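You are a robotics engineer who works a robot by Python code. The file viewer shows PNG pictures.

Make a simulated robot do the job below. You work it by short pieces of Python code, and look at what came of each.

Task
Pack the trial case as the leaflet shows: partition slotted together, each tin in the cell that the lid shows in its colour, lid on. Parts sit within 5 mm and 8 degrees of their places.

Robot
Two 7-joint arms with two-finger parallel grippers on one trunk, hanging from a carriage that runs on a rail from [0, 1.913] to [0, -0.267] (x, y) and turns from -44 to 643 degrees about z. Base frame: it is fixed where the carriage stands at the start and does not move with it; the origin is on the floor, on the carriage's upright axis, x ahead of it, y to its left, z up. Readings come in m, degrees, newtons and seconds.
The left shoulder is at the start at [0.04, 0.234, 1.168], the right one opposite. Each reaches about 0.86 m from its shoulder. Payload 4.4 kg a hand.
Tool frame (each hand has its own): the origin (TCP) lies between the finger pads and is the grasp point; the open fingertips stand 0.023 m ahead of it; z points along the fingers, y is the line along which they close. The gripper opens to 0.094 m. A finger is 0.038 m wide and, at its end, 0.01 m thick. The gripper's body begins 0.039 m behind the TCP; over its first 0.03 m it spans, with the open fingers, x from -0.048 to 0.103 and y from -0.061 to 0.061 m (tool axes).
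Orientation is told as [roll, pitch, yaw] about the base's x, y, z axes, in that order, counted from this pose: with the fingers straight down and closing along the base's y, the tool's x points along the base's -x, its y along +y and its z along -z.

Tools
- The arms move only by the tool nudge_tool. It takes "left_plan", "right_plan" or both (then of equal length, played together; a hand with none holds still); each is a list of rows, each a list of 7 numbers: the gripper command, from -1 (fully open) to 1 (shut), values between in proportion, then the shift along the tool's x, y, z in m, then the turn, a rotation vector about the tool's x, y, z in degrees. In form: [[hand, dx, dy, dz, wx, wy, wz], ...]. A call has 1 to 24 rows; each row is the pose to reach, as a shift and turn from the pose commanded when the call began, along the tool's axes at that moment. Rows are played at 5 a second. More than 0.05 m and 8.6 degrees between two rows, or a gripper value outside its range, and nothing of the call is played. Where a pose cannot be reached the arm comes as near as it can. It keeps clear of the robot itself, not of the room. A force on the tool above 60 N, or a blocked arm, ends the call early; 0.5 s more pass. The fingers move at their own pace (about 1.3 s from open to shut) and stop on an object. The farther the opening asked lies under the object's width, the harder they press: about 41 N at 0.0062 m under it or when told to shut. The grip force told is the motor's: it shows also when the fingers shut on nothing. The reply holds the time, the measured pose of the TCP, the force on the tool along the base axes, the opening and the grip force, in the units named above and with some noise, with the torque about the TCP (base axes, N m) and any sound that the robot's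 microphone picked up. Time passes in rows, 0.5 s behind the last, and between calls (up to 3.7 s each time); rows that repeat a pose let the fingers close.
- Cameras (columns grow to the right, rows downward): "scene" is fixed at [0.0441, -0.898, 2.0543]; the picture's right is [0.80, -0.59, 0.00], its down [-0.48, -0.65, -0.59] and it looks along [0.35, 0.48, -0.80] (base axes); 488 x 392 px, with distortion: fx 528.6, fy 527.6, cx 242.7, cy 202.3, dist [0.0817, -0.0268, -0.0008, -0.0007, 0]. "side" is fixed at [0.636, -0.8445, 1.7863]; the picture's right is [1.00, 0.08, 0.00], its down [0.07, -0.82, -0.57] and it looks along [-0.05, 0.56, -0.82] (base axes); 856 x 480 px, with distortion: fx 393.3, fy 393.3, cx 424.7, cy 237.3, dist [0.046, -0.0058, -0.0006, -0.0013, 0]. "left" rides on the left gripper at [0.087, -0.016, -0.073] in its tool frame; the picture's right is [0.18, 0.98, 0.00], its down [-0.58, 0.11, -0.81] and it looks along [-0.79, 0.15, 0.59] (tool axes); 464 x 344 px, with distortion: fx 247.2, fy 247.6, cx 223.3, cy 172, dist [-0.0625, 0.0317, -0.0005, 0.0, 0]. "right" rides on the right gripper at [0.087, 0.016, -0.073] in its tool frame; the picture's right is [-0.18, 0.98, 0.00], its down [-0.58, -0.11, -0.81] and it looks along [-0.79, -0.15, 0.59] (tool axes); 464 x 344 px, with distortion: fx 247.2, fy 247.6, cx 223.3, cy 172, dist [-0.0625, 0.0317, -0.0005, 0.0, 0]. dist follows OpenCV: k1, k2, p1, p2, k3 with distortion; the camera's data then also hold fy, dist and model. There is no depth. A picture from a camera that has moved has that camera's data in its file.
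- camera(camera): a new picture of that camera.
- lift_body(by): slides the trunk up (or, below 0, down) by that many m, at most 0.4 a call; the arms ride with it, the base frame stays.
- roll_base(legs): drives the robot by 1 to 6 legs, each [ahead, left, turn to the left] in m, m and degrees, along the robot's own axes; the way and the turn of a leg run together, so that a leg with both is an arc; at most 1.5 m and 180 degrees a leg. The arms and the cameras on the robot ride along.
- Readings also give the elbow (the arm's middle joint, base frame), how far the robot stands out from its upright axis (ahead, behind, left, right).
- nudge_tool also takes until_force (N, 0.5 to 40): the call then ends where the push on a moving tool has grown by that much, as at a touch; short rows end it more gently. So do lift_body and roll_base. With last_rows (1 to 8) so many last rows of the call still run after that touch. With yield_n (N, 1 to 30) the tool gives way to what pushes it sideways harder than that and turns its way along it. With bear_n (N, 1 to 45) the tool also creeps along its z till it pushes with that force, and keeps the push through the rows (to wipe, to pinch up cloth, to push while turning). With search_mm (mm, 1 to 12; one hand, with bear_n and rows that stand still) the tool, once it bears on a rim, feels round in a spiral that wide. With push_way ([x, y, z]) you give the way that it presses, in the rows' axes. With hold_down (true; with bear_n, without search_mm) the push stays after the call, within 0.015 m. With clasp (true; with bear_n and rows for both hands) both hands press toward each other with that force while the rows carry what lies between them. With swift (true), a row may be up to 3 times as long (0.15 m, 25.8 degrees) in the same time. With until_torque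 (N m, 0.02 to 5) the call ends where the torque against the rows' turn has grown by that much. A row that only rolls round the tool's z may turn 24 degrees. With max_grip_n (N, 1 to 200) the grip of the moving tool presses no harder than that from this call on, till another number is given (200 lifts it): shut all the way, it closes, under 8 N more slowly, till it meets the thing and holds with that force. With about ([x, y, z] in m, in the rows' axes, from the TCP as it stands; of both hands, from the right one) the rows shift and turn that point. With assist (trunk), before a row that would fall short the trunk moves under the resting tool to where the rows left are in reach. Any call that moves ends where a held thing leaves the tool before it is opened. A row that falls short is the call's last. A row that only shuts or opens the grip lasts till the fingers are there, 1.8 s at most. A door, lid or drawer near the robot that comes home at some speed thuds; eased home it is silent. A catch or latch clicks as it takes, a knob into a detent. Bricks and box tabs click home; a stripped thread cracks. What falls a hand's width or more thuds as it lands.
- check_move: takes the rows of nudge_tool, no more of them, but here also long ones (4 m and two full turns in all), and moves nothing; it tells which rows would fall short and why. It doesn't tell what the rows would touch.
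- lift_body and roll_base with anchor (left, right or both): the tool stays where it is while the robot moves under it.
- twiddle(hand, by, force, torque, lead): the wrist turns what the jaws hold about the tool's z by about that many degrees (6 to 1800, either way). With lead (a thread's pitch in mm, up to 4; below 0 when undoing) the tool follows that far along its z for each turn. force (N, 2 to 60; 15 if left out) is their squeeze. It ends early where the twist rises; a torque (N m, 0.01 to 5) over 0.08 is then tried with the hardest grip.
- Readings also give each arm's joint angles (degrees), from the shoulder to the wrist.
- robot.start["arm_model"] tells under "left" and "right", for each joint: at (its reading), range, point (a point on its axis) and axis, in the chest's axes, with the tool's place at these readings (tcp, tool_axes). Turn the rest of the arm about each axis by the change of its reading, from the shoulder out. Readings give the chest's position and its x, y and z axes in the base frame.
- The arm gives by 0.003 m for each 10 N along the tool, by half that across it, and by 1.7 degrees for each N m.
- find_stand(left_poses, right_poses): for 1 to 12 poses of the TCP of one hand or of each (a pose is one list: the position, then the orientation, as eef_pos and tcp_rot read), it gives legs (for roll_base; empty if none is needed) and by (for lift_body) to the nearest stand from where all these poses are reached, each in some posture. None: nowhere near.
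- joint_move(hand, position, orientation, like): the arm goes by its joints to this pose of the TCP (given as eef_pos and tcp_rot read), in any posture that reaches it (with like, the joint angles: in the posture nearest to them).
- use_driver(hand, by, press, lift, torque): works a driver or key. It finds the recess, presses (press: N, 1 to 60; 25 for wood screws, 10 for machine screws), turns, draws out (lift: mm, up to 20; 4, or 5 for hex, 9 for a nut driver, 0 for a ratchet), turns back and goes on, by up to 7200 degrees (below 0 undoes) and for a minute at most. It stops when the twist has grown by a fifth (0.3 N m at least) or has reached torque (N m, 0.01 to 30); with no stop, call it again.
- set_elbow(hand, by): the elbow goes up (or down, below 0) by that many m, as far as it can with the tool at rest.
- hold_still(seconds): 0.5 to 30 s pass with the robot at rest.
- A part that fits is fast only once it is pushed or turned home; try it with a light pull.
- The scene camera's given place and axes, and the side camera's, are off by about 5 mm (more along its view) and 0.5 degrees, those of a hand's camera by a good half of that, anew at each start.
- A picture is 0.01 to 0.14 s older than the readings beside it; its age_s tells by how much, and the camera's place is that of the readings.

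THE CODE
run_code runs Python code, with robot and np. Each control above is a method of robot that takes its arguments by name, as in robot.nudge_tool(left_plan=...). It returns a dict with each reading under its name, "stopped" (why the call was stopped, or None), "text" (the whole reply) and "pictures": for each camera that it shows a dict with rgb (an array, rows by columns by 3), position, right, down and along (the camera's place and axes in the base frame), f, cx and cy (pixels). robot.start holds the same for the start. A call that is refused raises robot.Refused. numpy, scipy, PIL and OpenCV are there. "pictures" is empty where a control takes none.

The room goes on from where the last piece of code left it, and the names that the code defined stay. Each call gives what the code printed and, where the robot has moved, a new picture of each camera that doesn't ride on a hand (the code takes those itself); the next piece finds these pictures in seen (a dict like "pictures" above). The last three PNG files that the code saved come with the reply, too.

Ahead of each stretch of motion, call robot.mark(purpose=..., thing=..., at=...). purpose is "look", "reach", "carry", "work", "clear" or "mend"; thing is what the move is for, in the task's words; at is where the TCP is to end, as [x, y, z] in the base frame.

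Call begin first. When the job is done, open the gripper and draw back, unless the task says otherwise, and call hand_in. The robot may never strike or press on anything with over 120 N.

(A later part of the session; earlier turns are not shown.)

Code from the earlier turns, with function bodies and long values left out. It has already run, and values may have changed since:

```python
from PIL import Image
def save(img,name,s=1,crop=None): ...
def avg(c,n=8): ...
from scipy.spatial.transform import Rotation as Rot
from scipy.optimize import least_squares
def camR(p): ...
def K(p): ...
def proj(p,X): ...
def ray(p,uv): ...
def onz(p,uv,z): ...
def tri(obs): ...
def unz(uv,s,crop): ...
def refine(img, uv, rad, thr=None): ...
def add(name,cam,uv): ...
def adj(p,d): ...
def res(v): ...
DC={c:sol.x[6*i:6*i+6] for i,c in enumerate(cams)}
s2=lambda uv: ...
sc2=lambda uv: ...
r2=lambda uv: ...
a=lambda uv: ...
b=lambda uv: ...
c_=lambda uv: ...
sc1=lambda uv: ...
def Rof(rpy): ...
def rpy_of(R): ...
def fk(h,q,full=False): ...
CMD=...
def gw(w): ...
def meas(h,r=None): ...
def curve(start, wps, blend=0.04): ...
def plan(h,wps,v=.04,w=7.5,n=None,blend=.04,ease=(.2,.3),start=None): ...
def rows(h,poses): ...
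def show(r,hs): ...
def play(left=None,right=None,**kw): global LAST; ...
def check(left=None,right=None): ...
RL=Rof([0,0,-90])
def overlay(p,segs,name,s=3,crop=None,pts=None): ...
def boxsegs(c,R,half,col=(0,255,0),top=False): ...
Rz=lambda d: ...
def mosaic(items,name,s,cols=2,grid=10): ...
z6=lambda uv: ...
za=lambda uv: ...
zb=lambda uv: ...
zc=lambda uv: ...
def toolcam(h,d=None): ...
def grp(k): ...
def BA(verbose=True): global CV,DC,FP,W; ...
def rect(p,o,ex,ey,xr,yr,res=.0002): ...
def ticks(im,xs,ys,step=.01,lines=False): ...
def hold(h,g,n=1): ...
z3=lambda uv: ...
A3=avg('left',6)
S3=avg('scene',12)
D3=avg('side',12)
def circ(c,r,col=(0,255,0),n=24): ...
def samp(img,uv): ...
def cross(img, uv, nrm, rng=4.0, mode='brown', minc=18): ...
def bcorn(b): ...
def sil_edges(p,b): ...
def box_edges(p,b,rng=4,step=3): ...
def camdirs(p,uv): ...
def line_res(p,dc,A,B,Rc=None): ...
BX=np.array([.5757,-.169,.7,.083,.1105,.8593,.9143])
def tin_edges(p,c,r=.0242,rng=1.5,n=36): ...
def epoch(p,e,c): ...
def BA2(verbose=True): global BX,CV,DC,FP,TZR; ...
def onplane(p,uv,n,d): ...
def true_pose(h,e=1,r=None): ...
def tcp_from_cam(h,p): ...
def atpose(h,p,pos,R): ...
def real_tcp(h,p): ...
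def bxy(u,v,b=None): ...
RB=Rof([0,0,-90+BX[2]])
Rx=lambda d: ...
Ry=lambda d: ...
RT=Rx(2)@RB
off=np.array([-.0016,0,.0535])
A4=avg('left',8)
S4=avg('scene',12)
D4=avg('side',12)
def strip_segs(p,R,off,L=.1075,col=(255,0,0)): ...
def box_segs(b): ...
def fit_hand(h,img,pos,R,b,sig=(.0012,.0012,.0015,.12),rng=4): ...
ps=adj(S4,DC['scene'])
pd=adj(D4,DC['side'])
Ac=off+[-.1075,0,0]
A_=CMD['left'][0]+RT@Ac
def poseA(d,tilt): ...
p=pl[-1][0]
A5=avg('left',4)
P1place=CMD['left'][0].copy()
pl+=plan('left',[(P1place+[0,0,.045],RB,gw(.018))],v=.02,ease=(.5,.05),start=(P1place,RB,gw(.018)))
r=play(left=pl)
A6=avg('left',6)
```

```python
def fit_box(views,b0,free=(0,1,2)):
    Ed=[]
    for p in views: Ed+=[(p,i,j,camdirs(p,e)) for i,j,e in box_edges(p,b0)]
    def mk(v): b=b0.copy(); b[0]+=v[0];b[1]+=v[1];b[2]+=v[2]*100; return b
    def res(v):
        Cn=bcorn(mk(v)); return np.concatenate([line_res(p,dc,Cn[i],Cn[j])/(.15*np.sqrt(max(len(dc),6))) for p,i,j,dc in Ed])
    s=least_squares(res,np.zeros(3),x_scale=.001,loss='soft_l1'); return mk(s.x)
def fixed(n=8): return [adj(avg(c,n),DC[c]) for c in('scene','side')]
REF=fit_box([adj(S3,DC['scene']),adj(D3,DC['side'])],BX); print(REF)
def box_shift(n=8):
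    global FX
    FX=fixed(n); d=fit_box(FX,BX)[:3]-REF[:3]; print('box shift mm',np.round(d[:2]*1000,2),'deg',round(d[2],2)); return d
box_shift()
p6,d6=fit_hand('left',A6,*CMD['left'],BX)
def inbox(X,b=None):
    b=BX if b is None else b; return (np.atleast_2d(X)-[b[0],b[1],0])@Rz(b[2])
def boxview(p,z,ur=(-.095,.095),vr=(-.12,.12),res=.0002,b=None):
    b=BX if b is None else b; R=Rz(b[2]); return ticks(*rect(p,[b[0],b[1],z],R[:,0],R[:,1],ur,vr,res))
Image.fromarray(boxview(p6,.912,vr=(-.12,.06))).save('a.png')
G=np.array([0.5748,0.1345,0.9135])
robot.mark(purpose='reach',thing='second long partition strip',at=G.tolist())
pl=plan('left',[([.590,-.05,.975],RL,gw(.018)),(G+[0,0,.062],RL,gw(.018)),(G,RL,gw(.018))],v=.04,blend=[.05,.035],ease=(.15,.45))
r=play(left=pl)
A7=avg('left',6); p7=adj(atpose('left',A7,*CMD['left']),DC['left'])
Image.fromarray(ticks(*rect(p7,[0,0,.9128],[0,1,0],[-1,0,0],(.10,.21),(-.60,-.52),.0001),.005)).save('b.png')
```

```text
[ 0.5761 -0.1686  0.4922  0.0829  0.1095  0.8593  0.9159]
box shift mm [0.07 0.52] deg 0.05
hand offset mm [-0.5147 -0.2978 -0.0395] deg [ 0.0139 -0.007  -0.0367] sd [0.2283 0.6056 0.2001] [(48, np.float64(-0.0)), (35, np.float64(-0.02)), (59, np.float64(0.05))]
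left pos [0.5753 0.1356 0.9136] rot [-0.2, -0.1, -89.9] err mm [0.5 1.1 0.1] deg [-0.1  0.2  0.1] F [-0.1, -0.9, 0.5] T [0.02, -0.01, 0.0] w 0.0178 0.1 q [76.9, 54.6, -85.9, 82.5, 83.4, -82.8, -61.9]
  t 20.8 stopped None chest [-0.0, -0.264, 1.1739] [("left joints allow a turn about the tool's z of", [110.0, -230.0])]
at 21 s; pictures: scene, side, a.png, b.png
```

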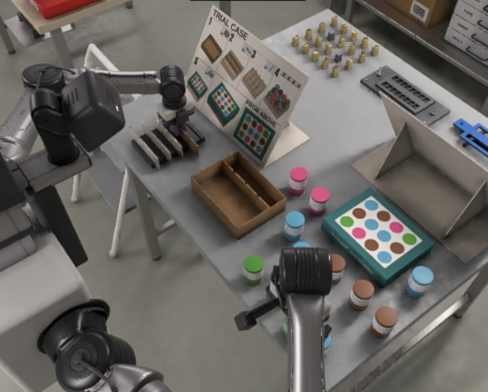

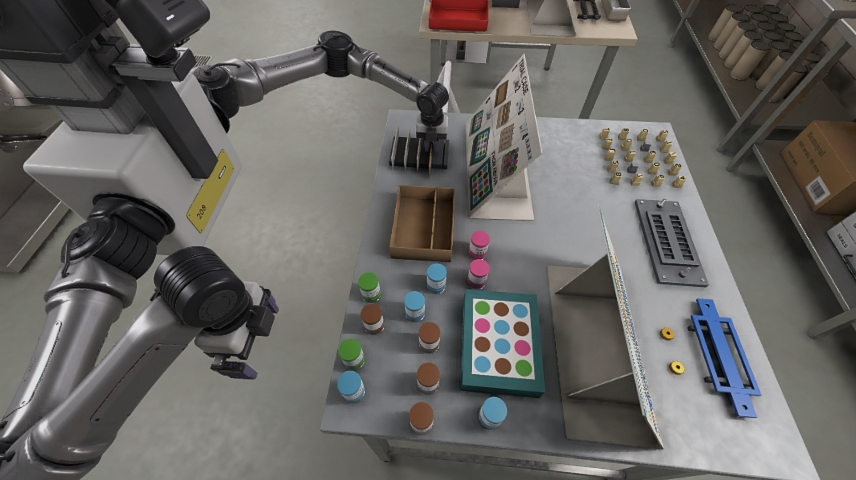

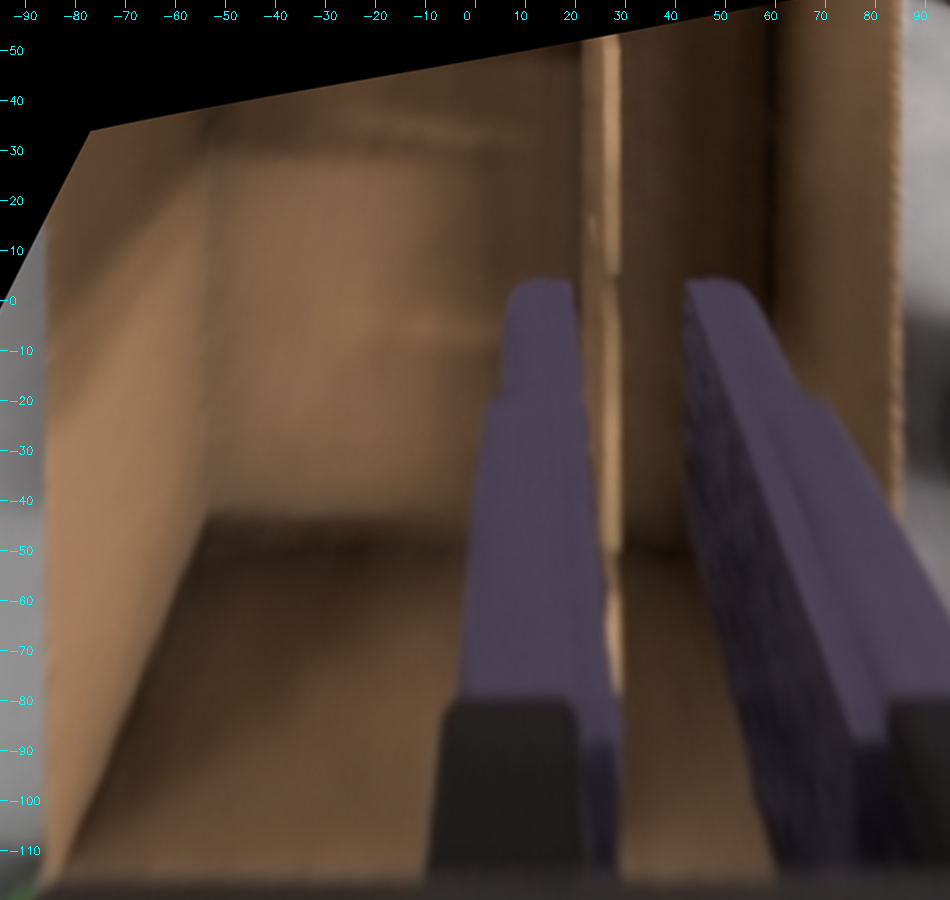

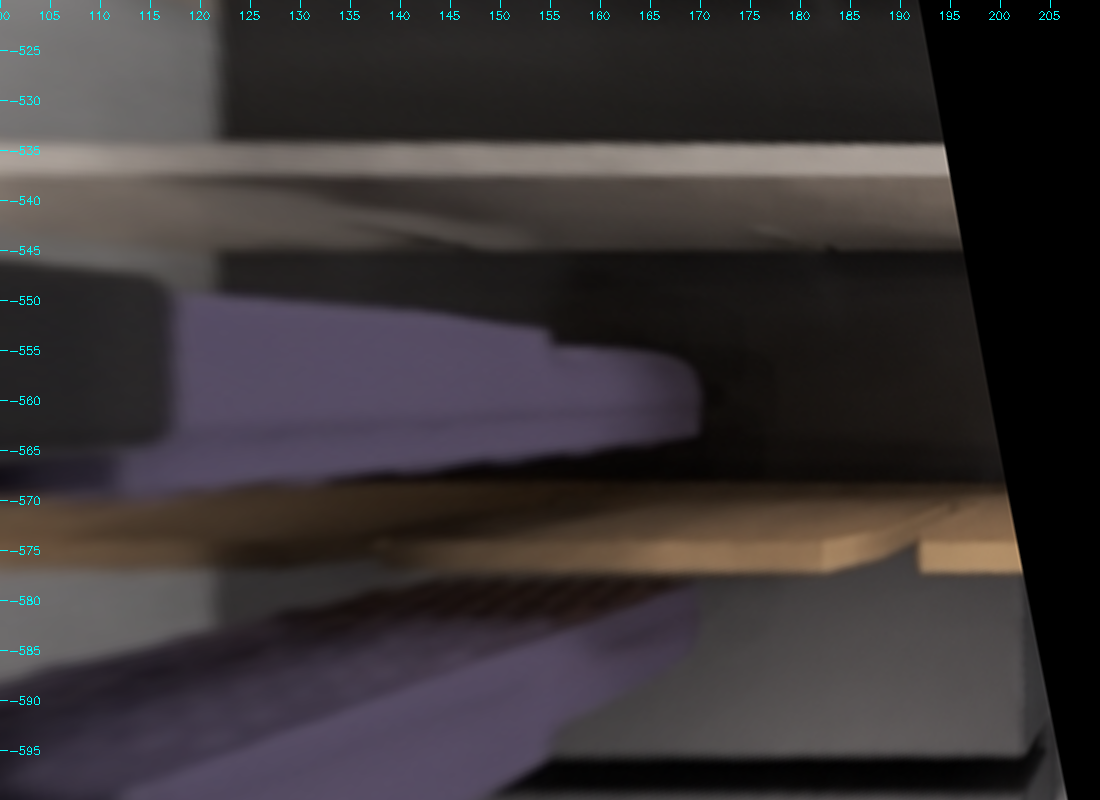

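```python
G=np.array([0.5754,0.1345,0.9135])
r=play(left=[(G,RL,gw(.012)),(G,RL,1.)],max_grip_n=25)
A8=avg('left',6)
robot.mark(purpose='carry',thing='second long partition strip',at=(bxy(-.0275,.002)+[0,0,.913]).tolist())
off=np.array([-.0023,0,.0525])
bot=bxy(-.0275,.0031)+[0,0,.9155+.00375+.005]
tgt=bot-RT@off; print(tgt)
pl=plan('left',[(G+[0,0,.08],RL,1.),(tgt+[0,.0,.017],RT,1.),(tgt,RT,1.)],v=.04,blend=[.028,.03],ease=(.3,.4))
r=play(left=pl)
A9=avg('left',8)
p9,d9=fit_hand('left',A9,*CMD['left'],BX)
mosaic([(A3,(235,15,275,75)),(A8,(235,15,275,75)),(A9,(235,15,275,75))],'a.png',10,3)
Image.fromarray(boxview(p9,.912,vr=(-.12,.06))).save('b.png')
FX=fixed(10)
overlay(FX[0],strip_segs(CMD['left'][0]+d9[:3],CMD['left'][1],off,.107)+box_segs(BX),'c.png',11,(185,135,295,245))
```

```text
left pos [0.5742 0.1344 0.9144] rot [-0.2, 0.0, -89.9] err mm [-1.2 -0.1  0.9] deg [-0.   0.2  0.1] F [0.3, -0.2, 0.1] T [0.03, 0.0, -0.02] w 0.0026 34.7 q [77.0, 54.6, -85.8, 82.6, 83.4, -82.8, -61.9]
  t 21.9 stopped None chest [-0.0, -0.264, 1.1739] [("left joints allow a turn about the tool's z of", [110.0, -230.0])]
[ 0.5483 -0.1661  0.9768]
left pos [ 0.5471 -0.1657  0.9774] rot [-0.1, 1.9, -89.1] err mm [-1.2  0.4  0.6] deg [-0.1   0.12  0.34] F [0.1, 0.1, -0.4] T [0.03, 0.02, 0.04] w 0.0026 24.8 q [84.0, 26.9, -86.5, 92.9, 84.1, -92.7, -23.5]
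  t 25.1 stopped None chest [0.0005, -0.2639, 1.1703] [("left joints allow a turn about the tool's z of", [140.0, -200.0])]
hand offset mm [ 0.0347 -0.4501  0.4657] deg [-0.0397  0.0603  0.0573] sd [0.2398 0.6314 0.2642] [(58, np.float64(0.02)), (18, np.float64(0.01)), (58, np.float64(0.02))]
at 25 s; pictures: scene, side, a.png, b.png, c.png
```

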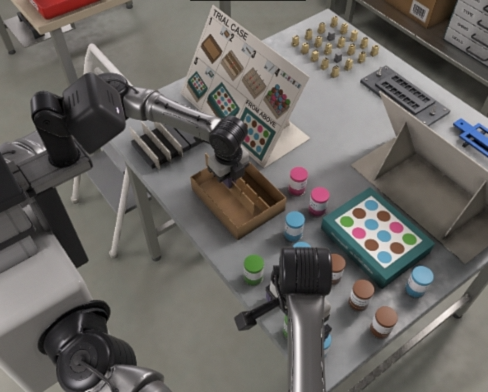

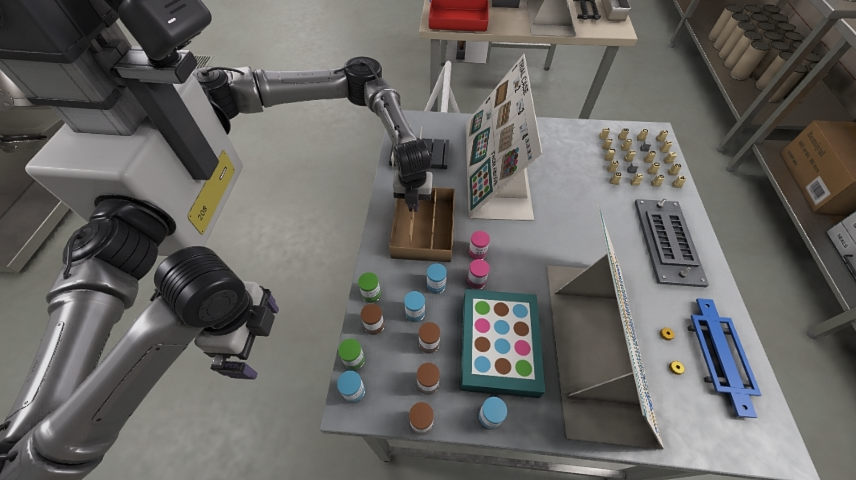

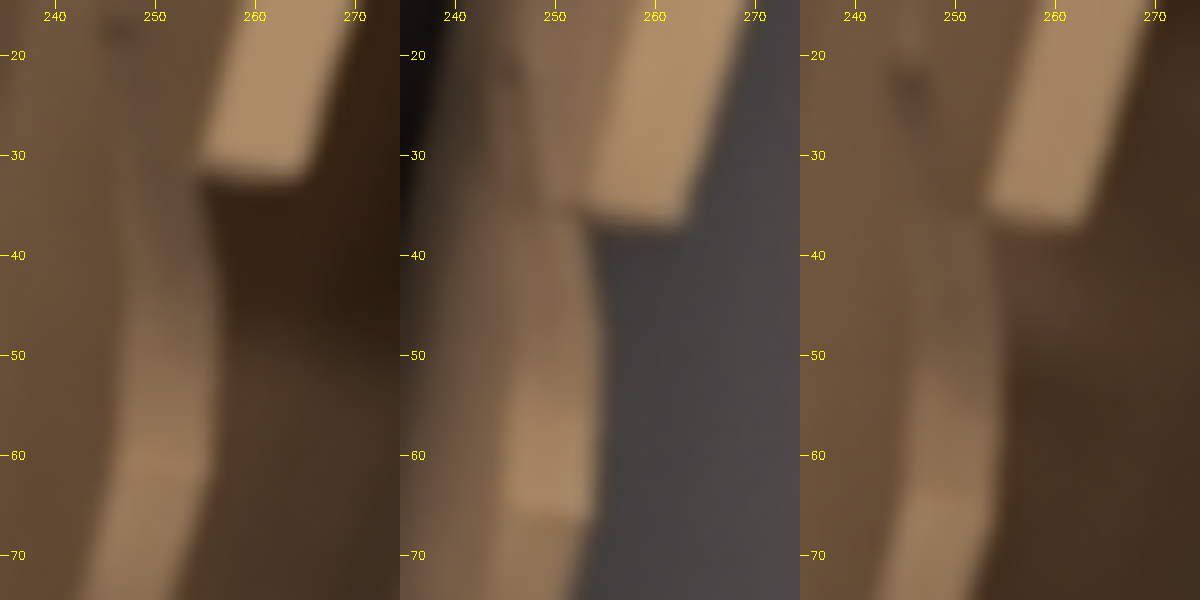

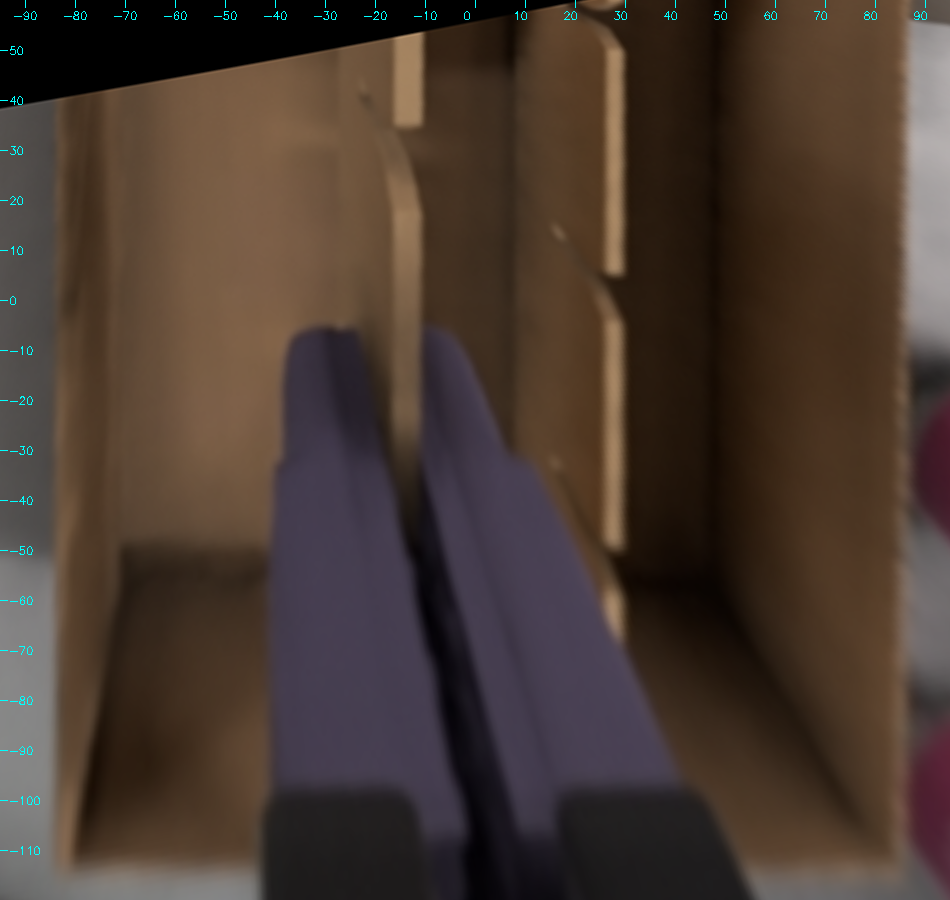

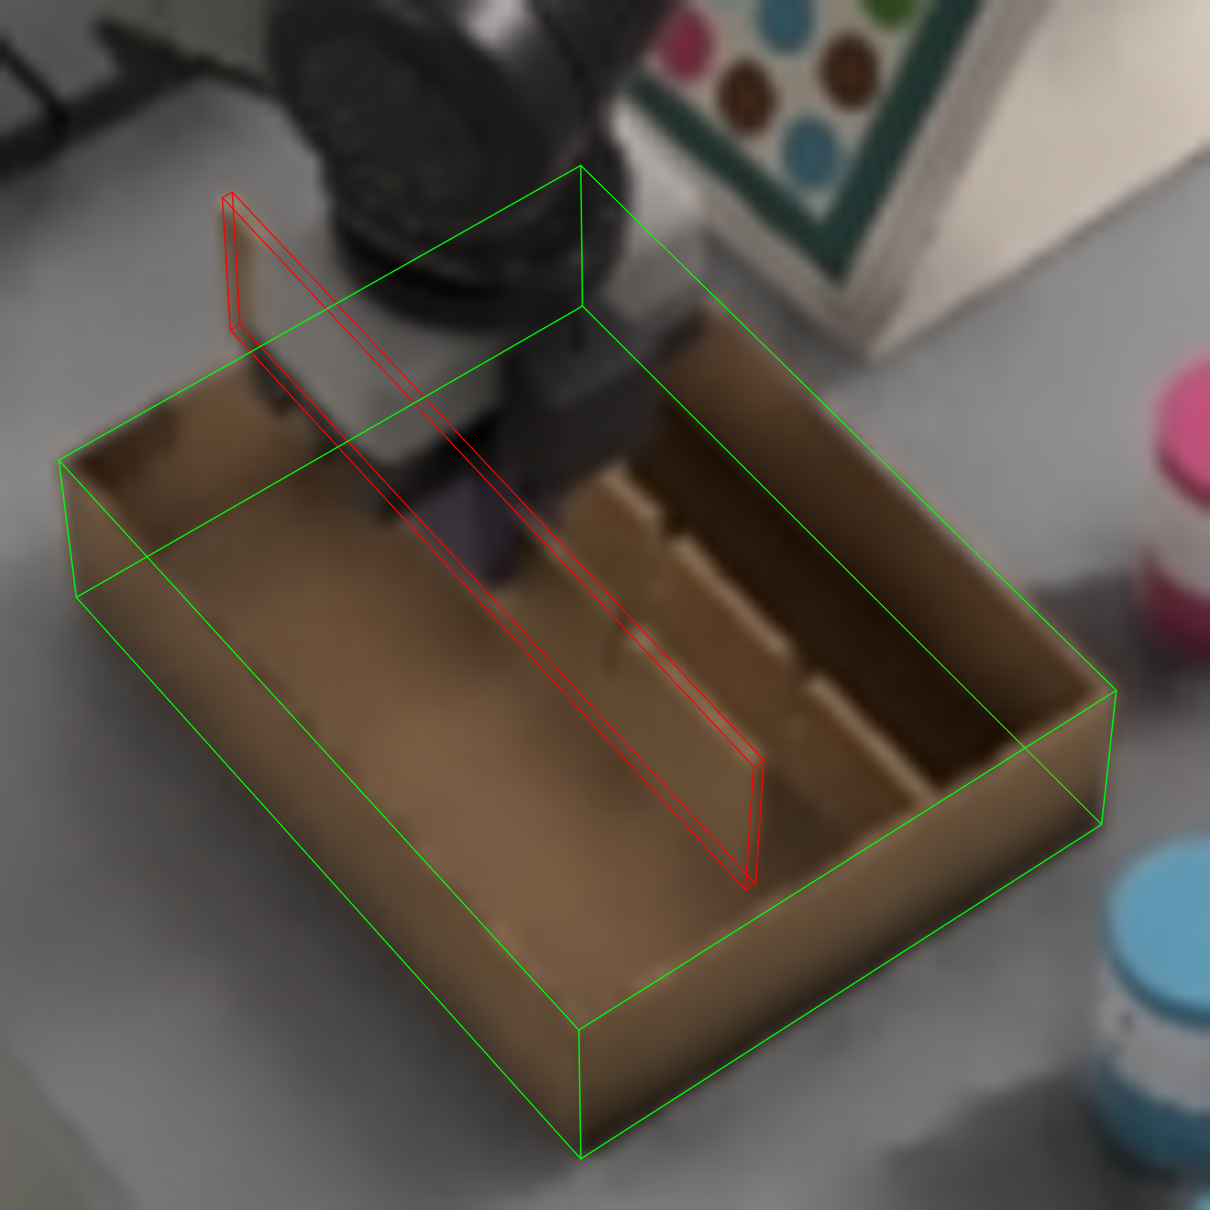

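```python
Ac=off+[-.1075,0,0]; A_=CMD['left'][0]+RT@Ac
pl=[poseA([0,0,-.004],2),poseA([0,-.0003,-.009],2),poseA([0,-.002,-.0095],2),poseA([0,-.0031,-.0095],1.7),poseA([0,-.0031,-.0095],.8),poseA([0,-.0031,-.0105],0),poseA([0,-.0028,-.0145],0)]
p=pl[-1][0]
for z in [.948,.937,.926,.918,.915,.9135,.9125,.9115,.9105,.9095,.9085]: pl.append((np.array([p[0],p[1]+.0001,z]),RB,1.))
r=play(left=pl,until_force=3)
A5=avg('left',4); save(A5,'l.png',2,(0,0,464,220))
```

```text
left pos [ 0.5486 -0.1657  0.9126] rot [-0.1, 0.0, -89.3] err mm [0.3 1.2 4.1] deg [-0.    0.1   0.13] F [0.0, -0.7, 0.0] T [-0.05, 0.03, 0.01] w 0.0026 25.3 q [78.0, 26.9, -88.6, 91.1, 79.3, -86.2, -25.0]
  t 29.5 stopped stopped in row 15 (left hand): the force on the tool changed by as much as was asked; the commanded pose now lies on the row's line, as far along as the tool got chest [-0.0003, -0.264, 1.1741] [("left joints allow a turn about the tool's z of", [140.0, -200.0]), ('stopped in row 15 (left hand)', "the force on the tool changed by as much as was asked; the commanded pose now lies on the row's line, as far along as the tool got")]
at 30 s; pictures: scene, side, l.png
```

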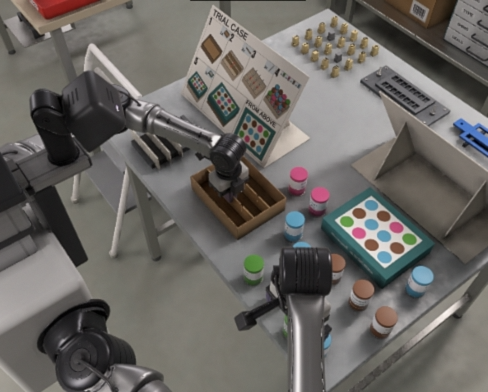

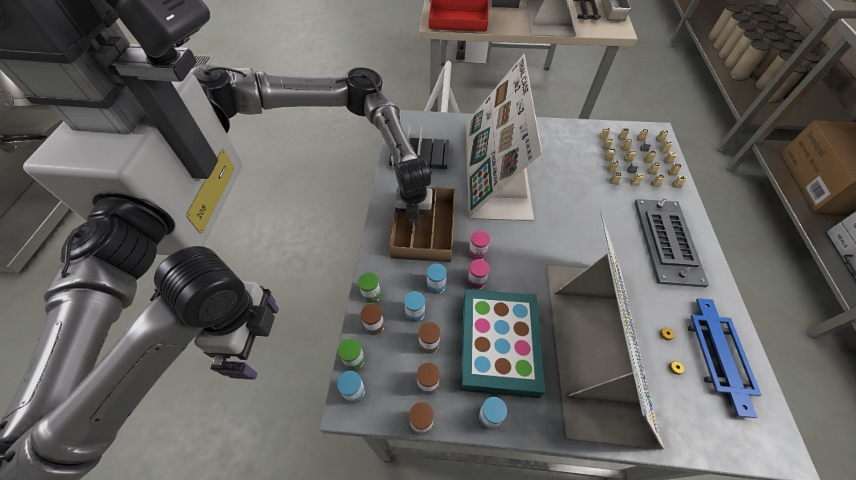

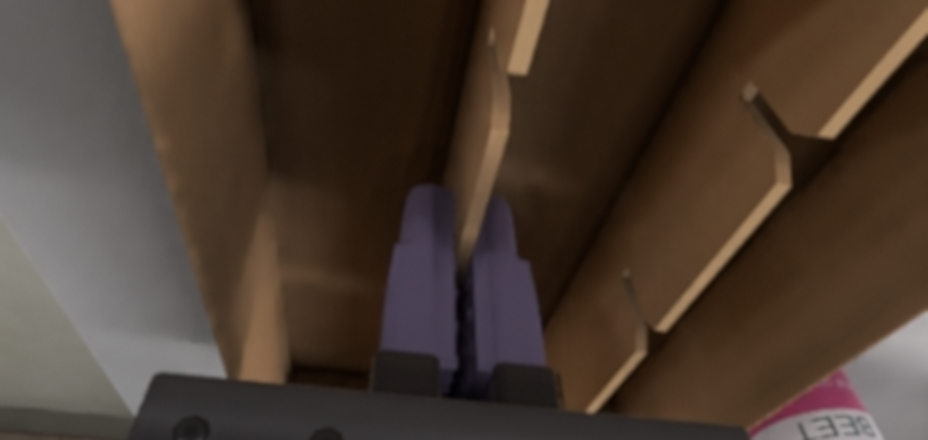

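```python
CMD['left'][0][2]=0.9124
A10=avg('left',8); p10=adj(atpose('left',A10,*CMD['left']),DC['left'])
Image.fromarray(boxview(p10,.9118,(-.045,.045),(-.03,.075),.0001)).save('a.png')
print(CMD['left'][0],inbox(CMD['left'][0]))
```

```text
[ 0.5483 -0.1669  0.9124] [[-0.0275  0.0028  0.9124]]
at 30 s; pictures: a.png
```

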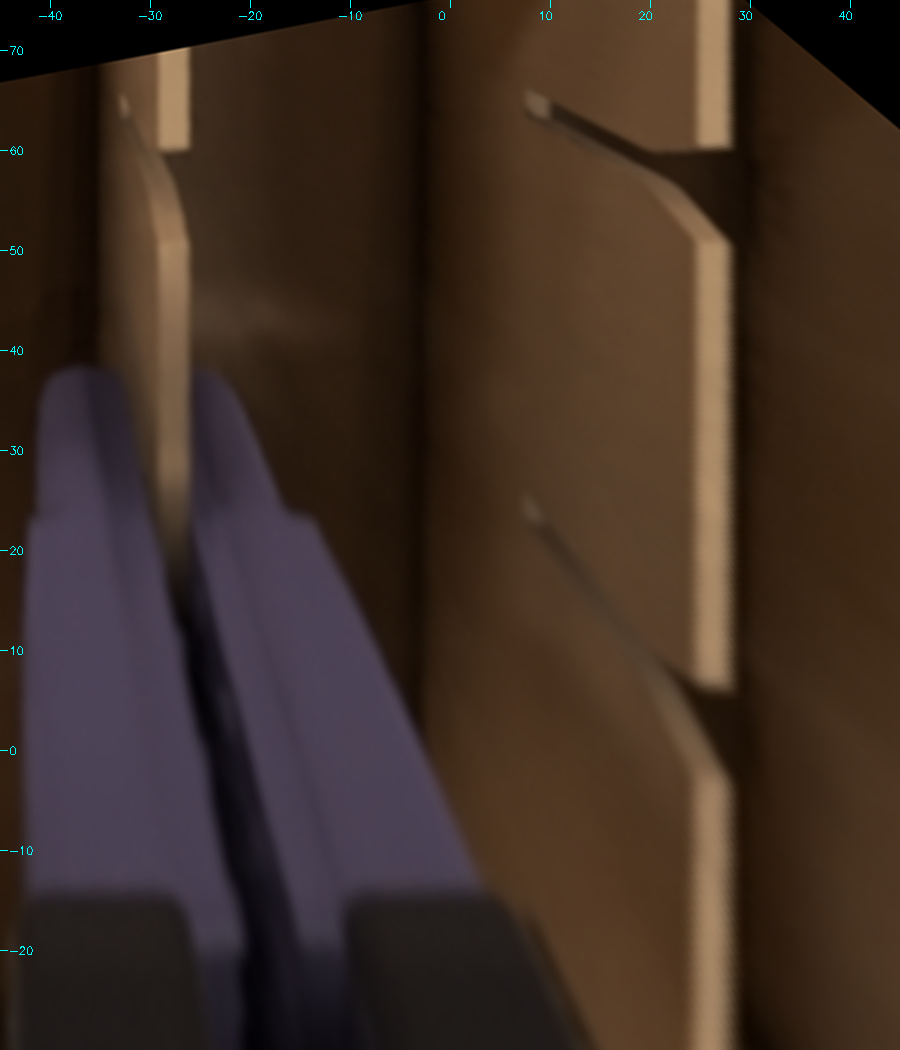

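```python
Pp=CMD['left'][0].copy()
robot.mark(purpose='clear',thing='second long partition strip',at=(Pp+[0,0,.05]).tolist())
pl=hold('left',gw(.018),1)
pl+=plan('left',[(Pp+[0,0,.05],RB,gw(.018))],v=.022,ease=(.5,.05),start=(Pp,RB,gw(.018)))
r=play(left=pl)
A11=avg('left',6); p11,d11=fit_hand('left',A11,*CMD['left'],BX)
Image.fromarray(boxview(p11,.9118,vr=(-.12,.06))).save('a.png')
G=np.array([0.5355,0.1325,0.9135])
robot.mark(purpose='reach',thing='first short partition strip',at=G.tolist())
pl=plan('left',[([.545,-.05,.975],RL,gw(.018)),(G+[0,0,.062],RL,gw(.018)),(G,RL,gw(.018))],v=.04,blend=[.05,.035],ease=(.15,.45))
r=play(left=pl)
A12=avg('left',6); p12=adj(atpose('left',A12,*CMD['left']),DC['left'])
Image.fromarray(ticks(*rect(p12,[0,0,.9128],[0,1,0],[-1,0,0],(.08,.21),(-.56,-.44),.00013),.005)).save('b.png')
save(A12,'l.png',3,(0,0,400,220))
```

```text
left pos [ 0.5486 -0.1664  0.9655] rot [0.0, 0.1, -89.3] err mm [0.3 0.5 3.1] deg [0.1  0.   0.13] F [0.8, -0.5, 0.0] T [-0.01, 0.0, -0.01] w 0.0178 0.1 q [81.8, 27.5, -85.8, 93.0, 82.8, -90.7, -24.2]
  t 31.2 stopped None chest [-0.0004, -0.264, 1.1741] [("left joints allow a turn about the tool's z of", [140.0, -200.0])]
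hand offset mm [0.9781 0.9346 3.0881] deg [-0.0062 -0.0086  0.0364] sd [0.2173 0.637  0.2731] [(61, np.float64(-0.02)), (16, np.float64(-0.03)), (16, np.float64(0.16))]
left pos [0.534  0.1346 0.9172] rot [0.0, -0.1, -89.8] err mm [-1.5  2.1  3.7] deg [-0.1 -0.   0.2] F [0.6, 0.6, 0.3] T [0.0, 0.02, 0.03] w 0.0178 0.0 q [75.1, 60.2, -84.8, 92.5, 82.3, -82.5, -57.4]
  t 34.1 stopped None chest [0.0002, -0.2648, 1.1765] [("left joints allow a turn about the tool's z of", [110.0, -230.0])]
at 34 s; pictures: scene, side, a.png, b.png, l.png
```

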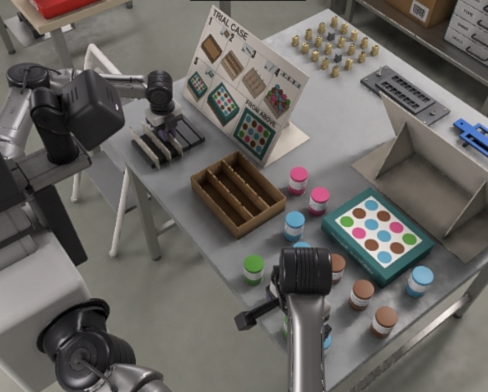

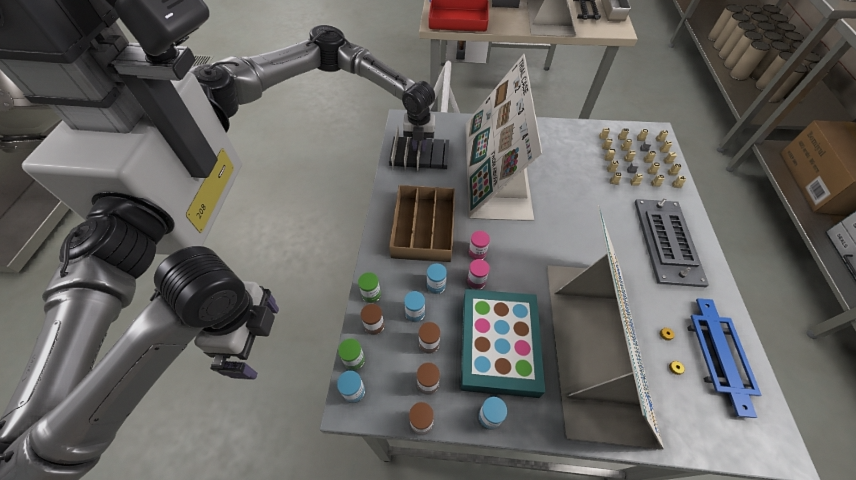

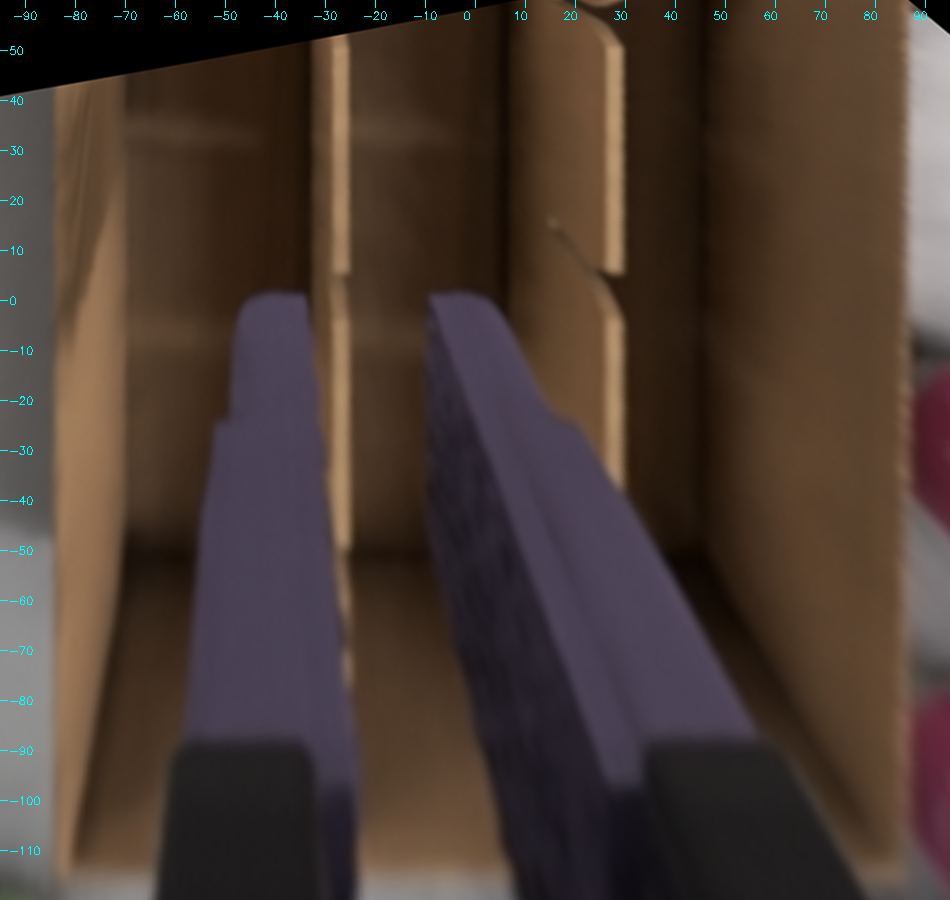

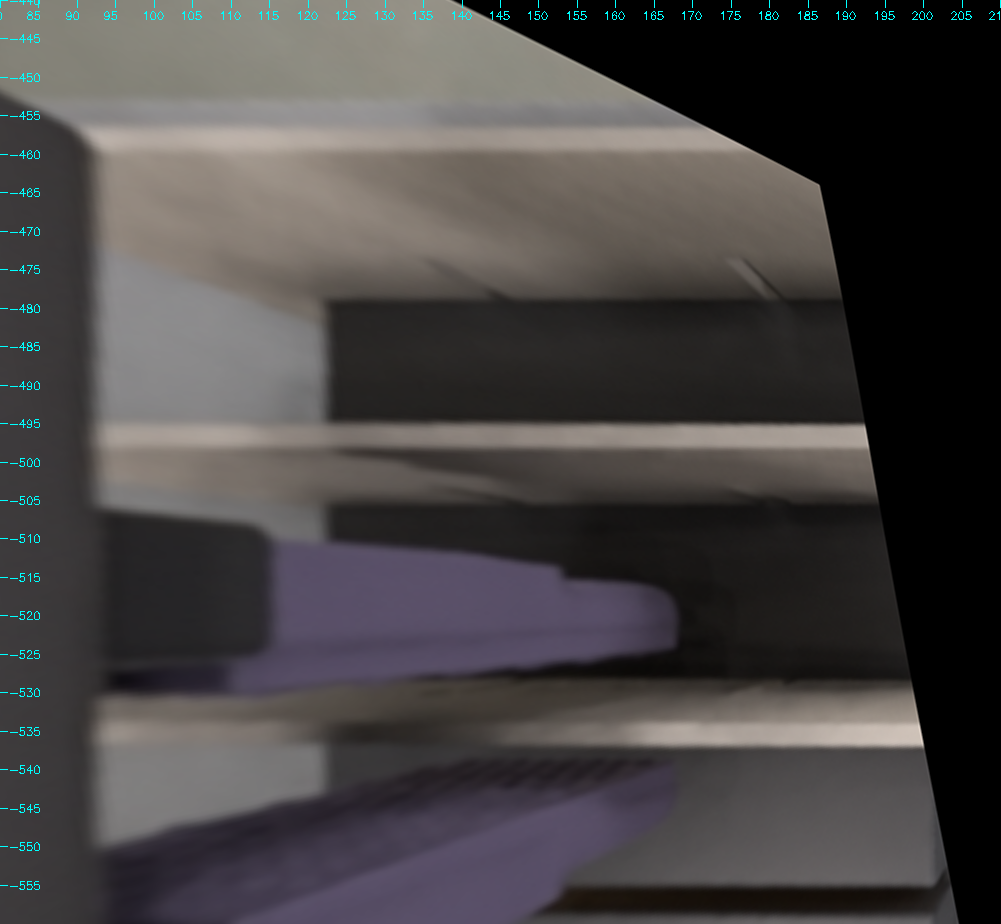

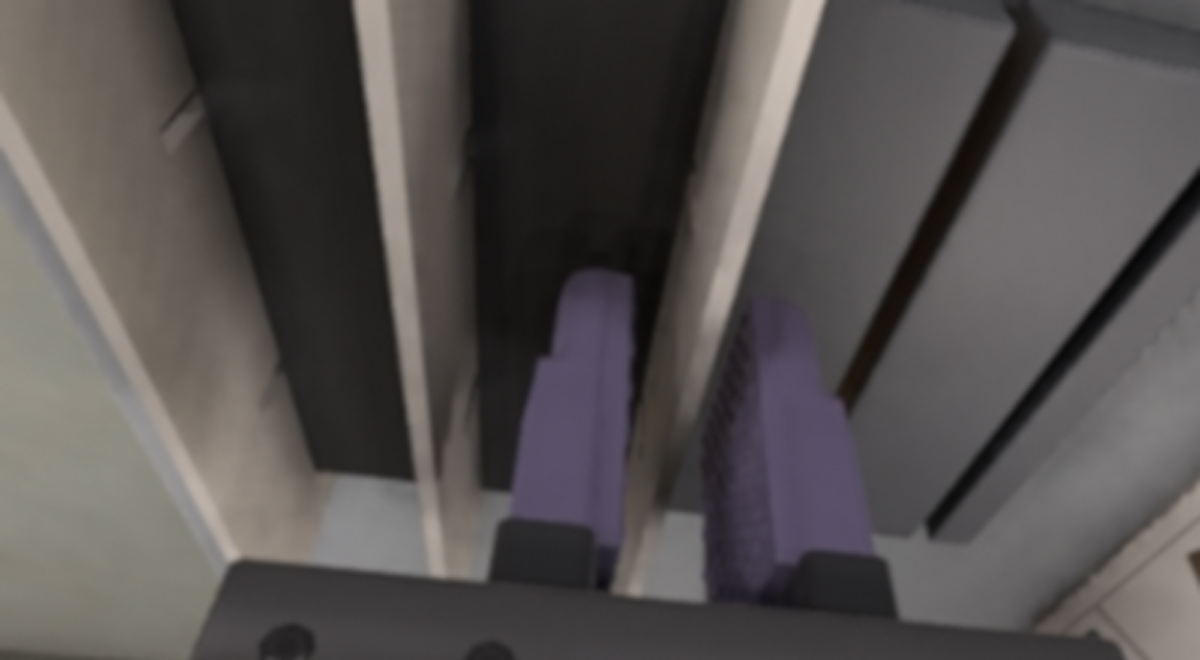

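```python
CMD['left'][0]=CMD['left'][0]+[0,.0009,.003]
p12=adj(atpose('left',A12,*CMD['left']),DC['left'])
im1=ticks(*rect(p12,[.457,0,0],[0,1,0],[0,0,1],(.04,.21),(.855,.92),.00015),.005)
Image.fromarray(im1).save('a.png')
G=CMD['left'][0].copy()
r=play(left=[(G,RL,gw(.012)),(G,RL,1.)],max_grip_n=25)
A13=avg('left',6)
RS=Rof([0,0,BX[2]])
tgt=bxy(0,.0005)+[0,0,.9155+.056+.012]
robot.mark(purpose='carry',thing='first short partition strip',at=(bxy(0,.0005)+[0,0,.916]).tolist())
pl=plan('left',[(G+[0,0,.078],RL,1.),([.55,.02,.997],Rof([0,0,-68]),1.),(tgt+[0,.01,.011],RS,1.),(tgt,RS,1.)],v=.04,blend=[.025,.04,.02],ease=(.25,.3),w=8.2)
check(left=pl)
r=play(left=pl)
A14=avg('left',8); save(A14,'l.png',3,(0,0,464,230))
p14,d14=fit_hand('left',A14,*CMD['left'],BX)
```

```text
left pos [0.5341 0.1346 0.9173] rot [0.0, -0.1, -89.8] err mm [-1.4  1.2  0.8] deg [-0.1 -0.   0.2] F [0.3, 0.3, -0.1] T [0.02, 0.0, -0.01] w 0.0025 33.1 q [75.1, 60.2, -84.8, 92.4, 82.3, -82.5, -57.4]
  t 35.2 stopped None chest [0.0002, -0.2648, 1.1764] [('left_mean force', [-0.11, 0.08, -0.01]), ('right_mean force', [-0.01, 0.12, 0.03]), ("left joints allow a turn about the tool's z of", [110.0, -230.0])]
18 rows: every row is in reach
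left pos [ 0.5759 -0.1708  0.983 ] rot [-0.1, 0.1, 0.4] err mm [ 0.  -2.  -0.5] deg [-0.1   0.1  -0.17] F [0.4, 0.6, 0.5] T [0.01, 0.0, 0.0] w 0.0025 25.4 q [82.7, 24.7, -83.6, 86.2, 83.3, -92.9, 61.4]
  t 39.3 stopped None chest [0.0009, -0.2632, 1.1736] [("left joints allow a turn about the tool's z of", [230.0, -110.0])]
hand offset mm [ 0.3251 -2.0614 -1.3587] deg [-0.0266  0.0395  0.0056] sd [0.5192 0.3367 0.1952] [(48, np.float64(0.05)), (70, np.float64(0.05)), (21, np.float64(-0.01))]
at 39 s; pictures: scene, side, a.png, l.png
```

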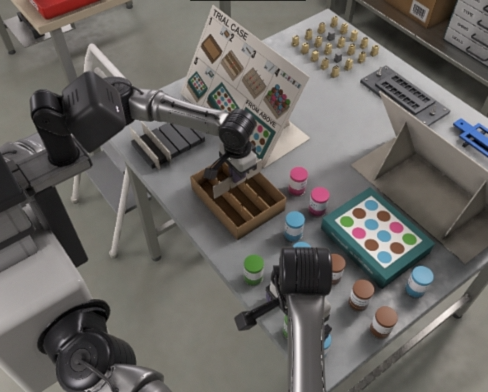

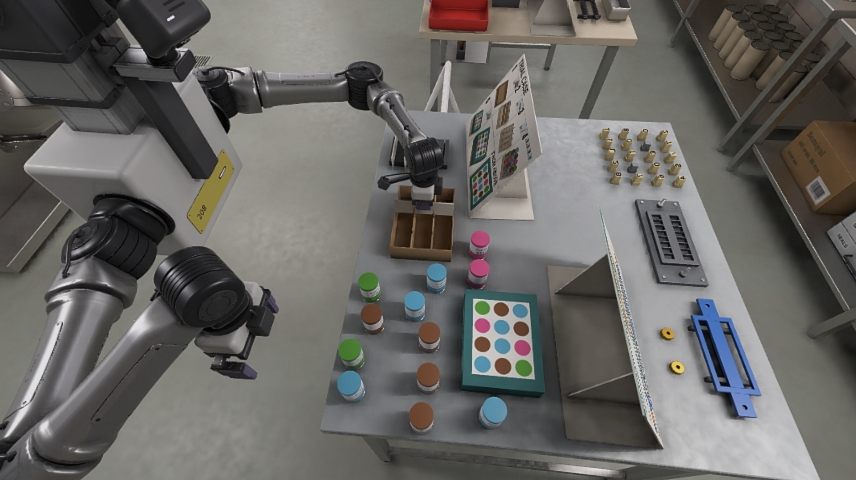

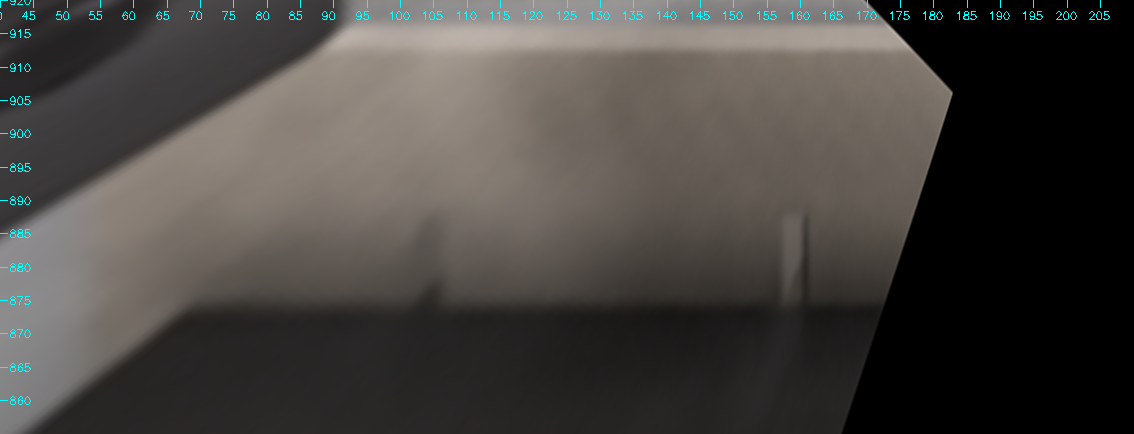

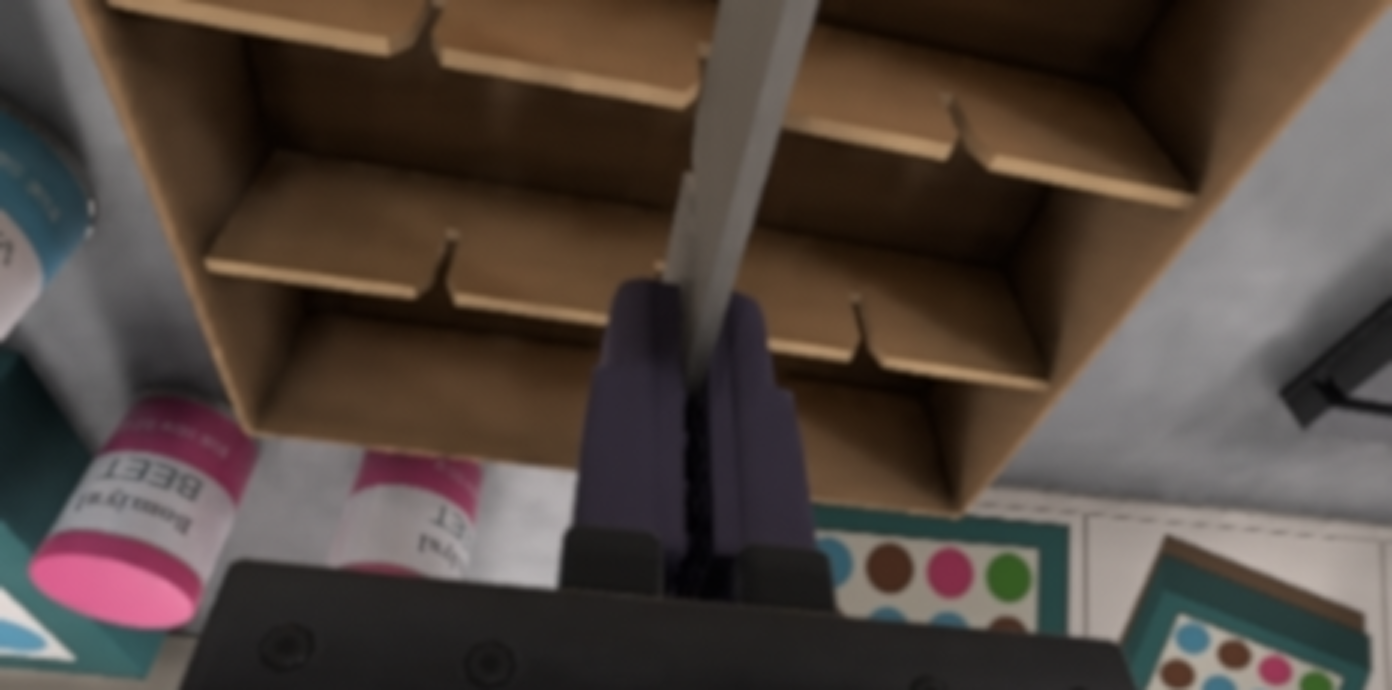

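```python
Image.fromarray(boxview(p14,.9118,(-.05,.095),(-.12,.12),.00018)).save('a.png')
FX=fixed(12)
off=np.array([-.0015,0,.056]); pr=CMD['left'][0]+d14[:3]
sg=strip_segs(pr,CMD['left'][1],off,.080)+box_segs(BX)
overlay(FX[1],sg,'b.png',14,(385,175,465,235))
Rb=Rz(BX[2]); vv=inbox(pr)[0]; print('tcp in box',vv)
ims=[ticks(*rect(p,bxy(0,vv[1]-.0015),Rb[:,0],[0,0,1],(-.1,.1),(.90,.99),.0002)) for p in FX]
Image.fromarray(np.vstack(ims)).save('c.png')
```

```text
tcp in box [ 0.0003 -0.0016  0.9821]
at 39 s; pictures: a.png, b.png, c.png
```

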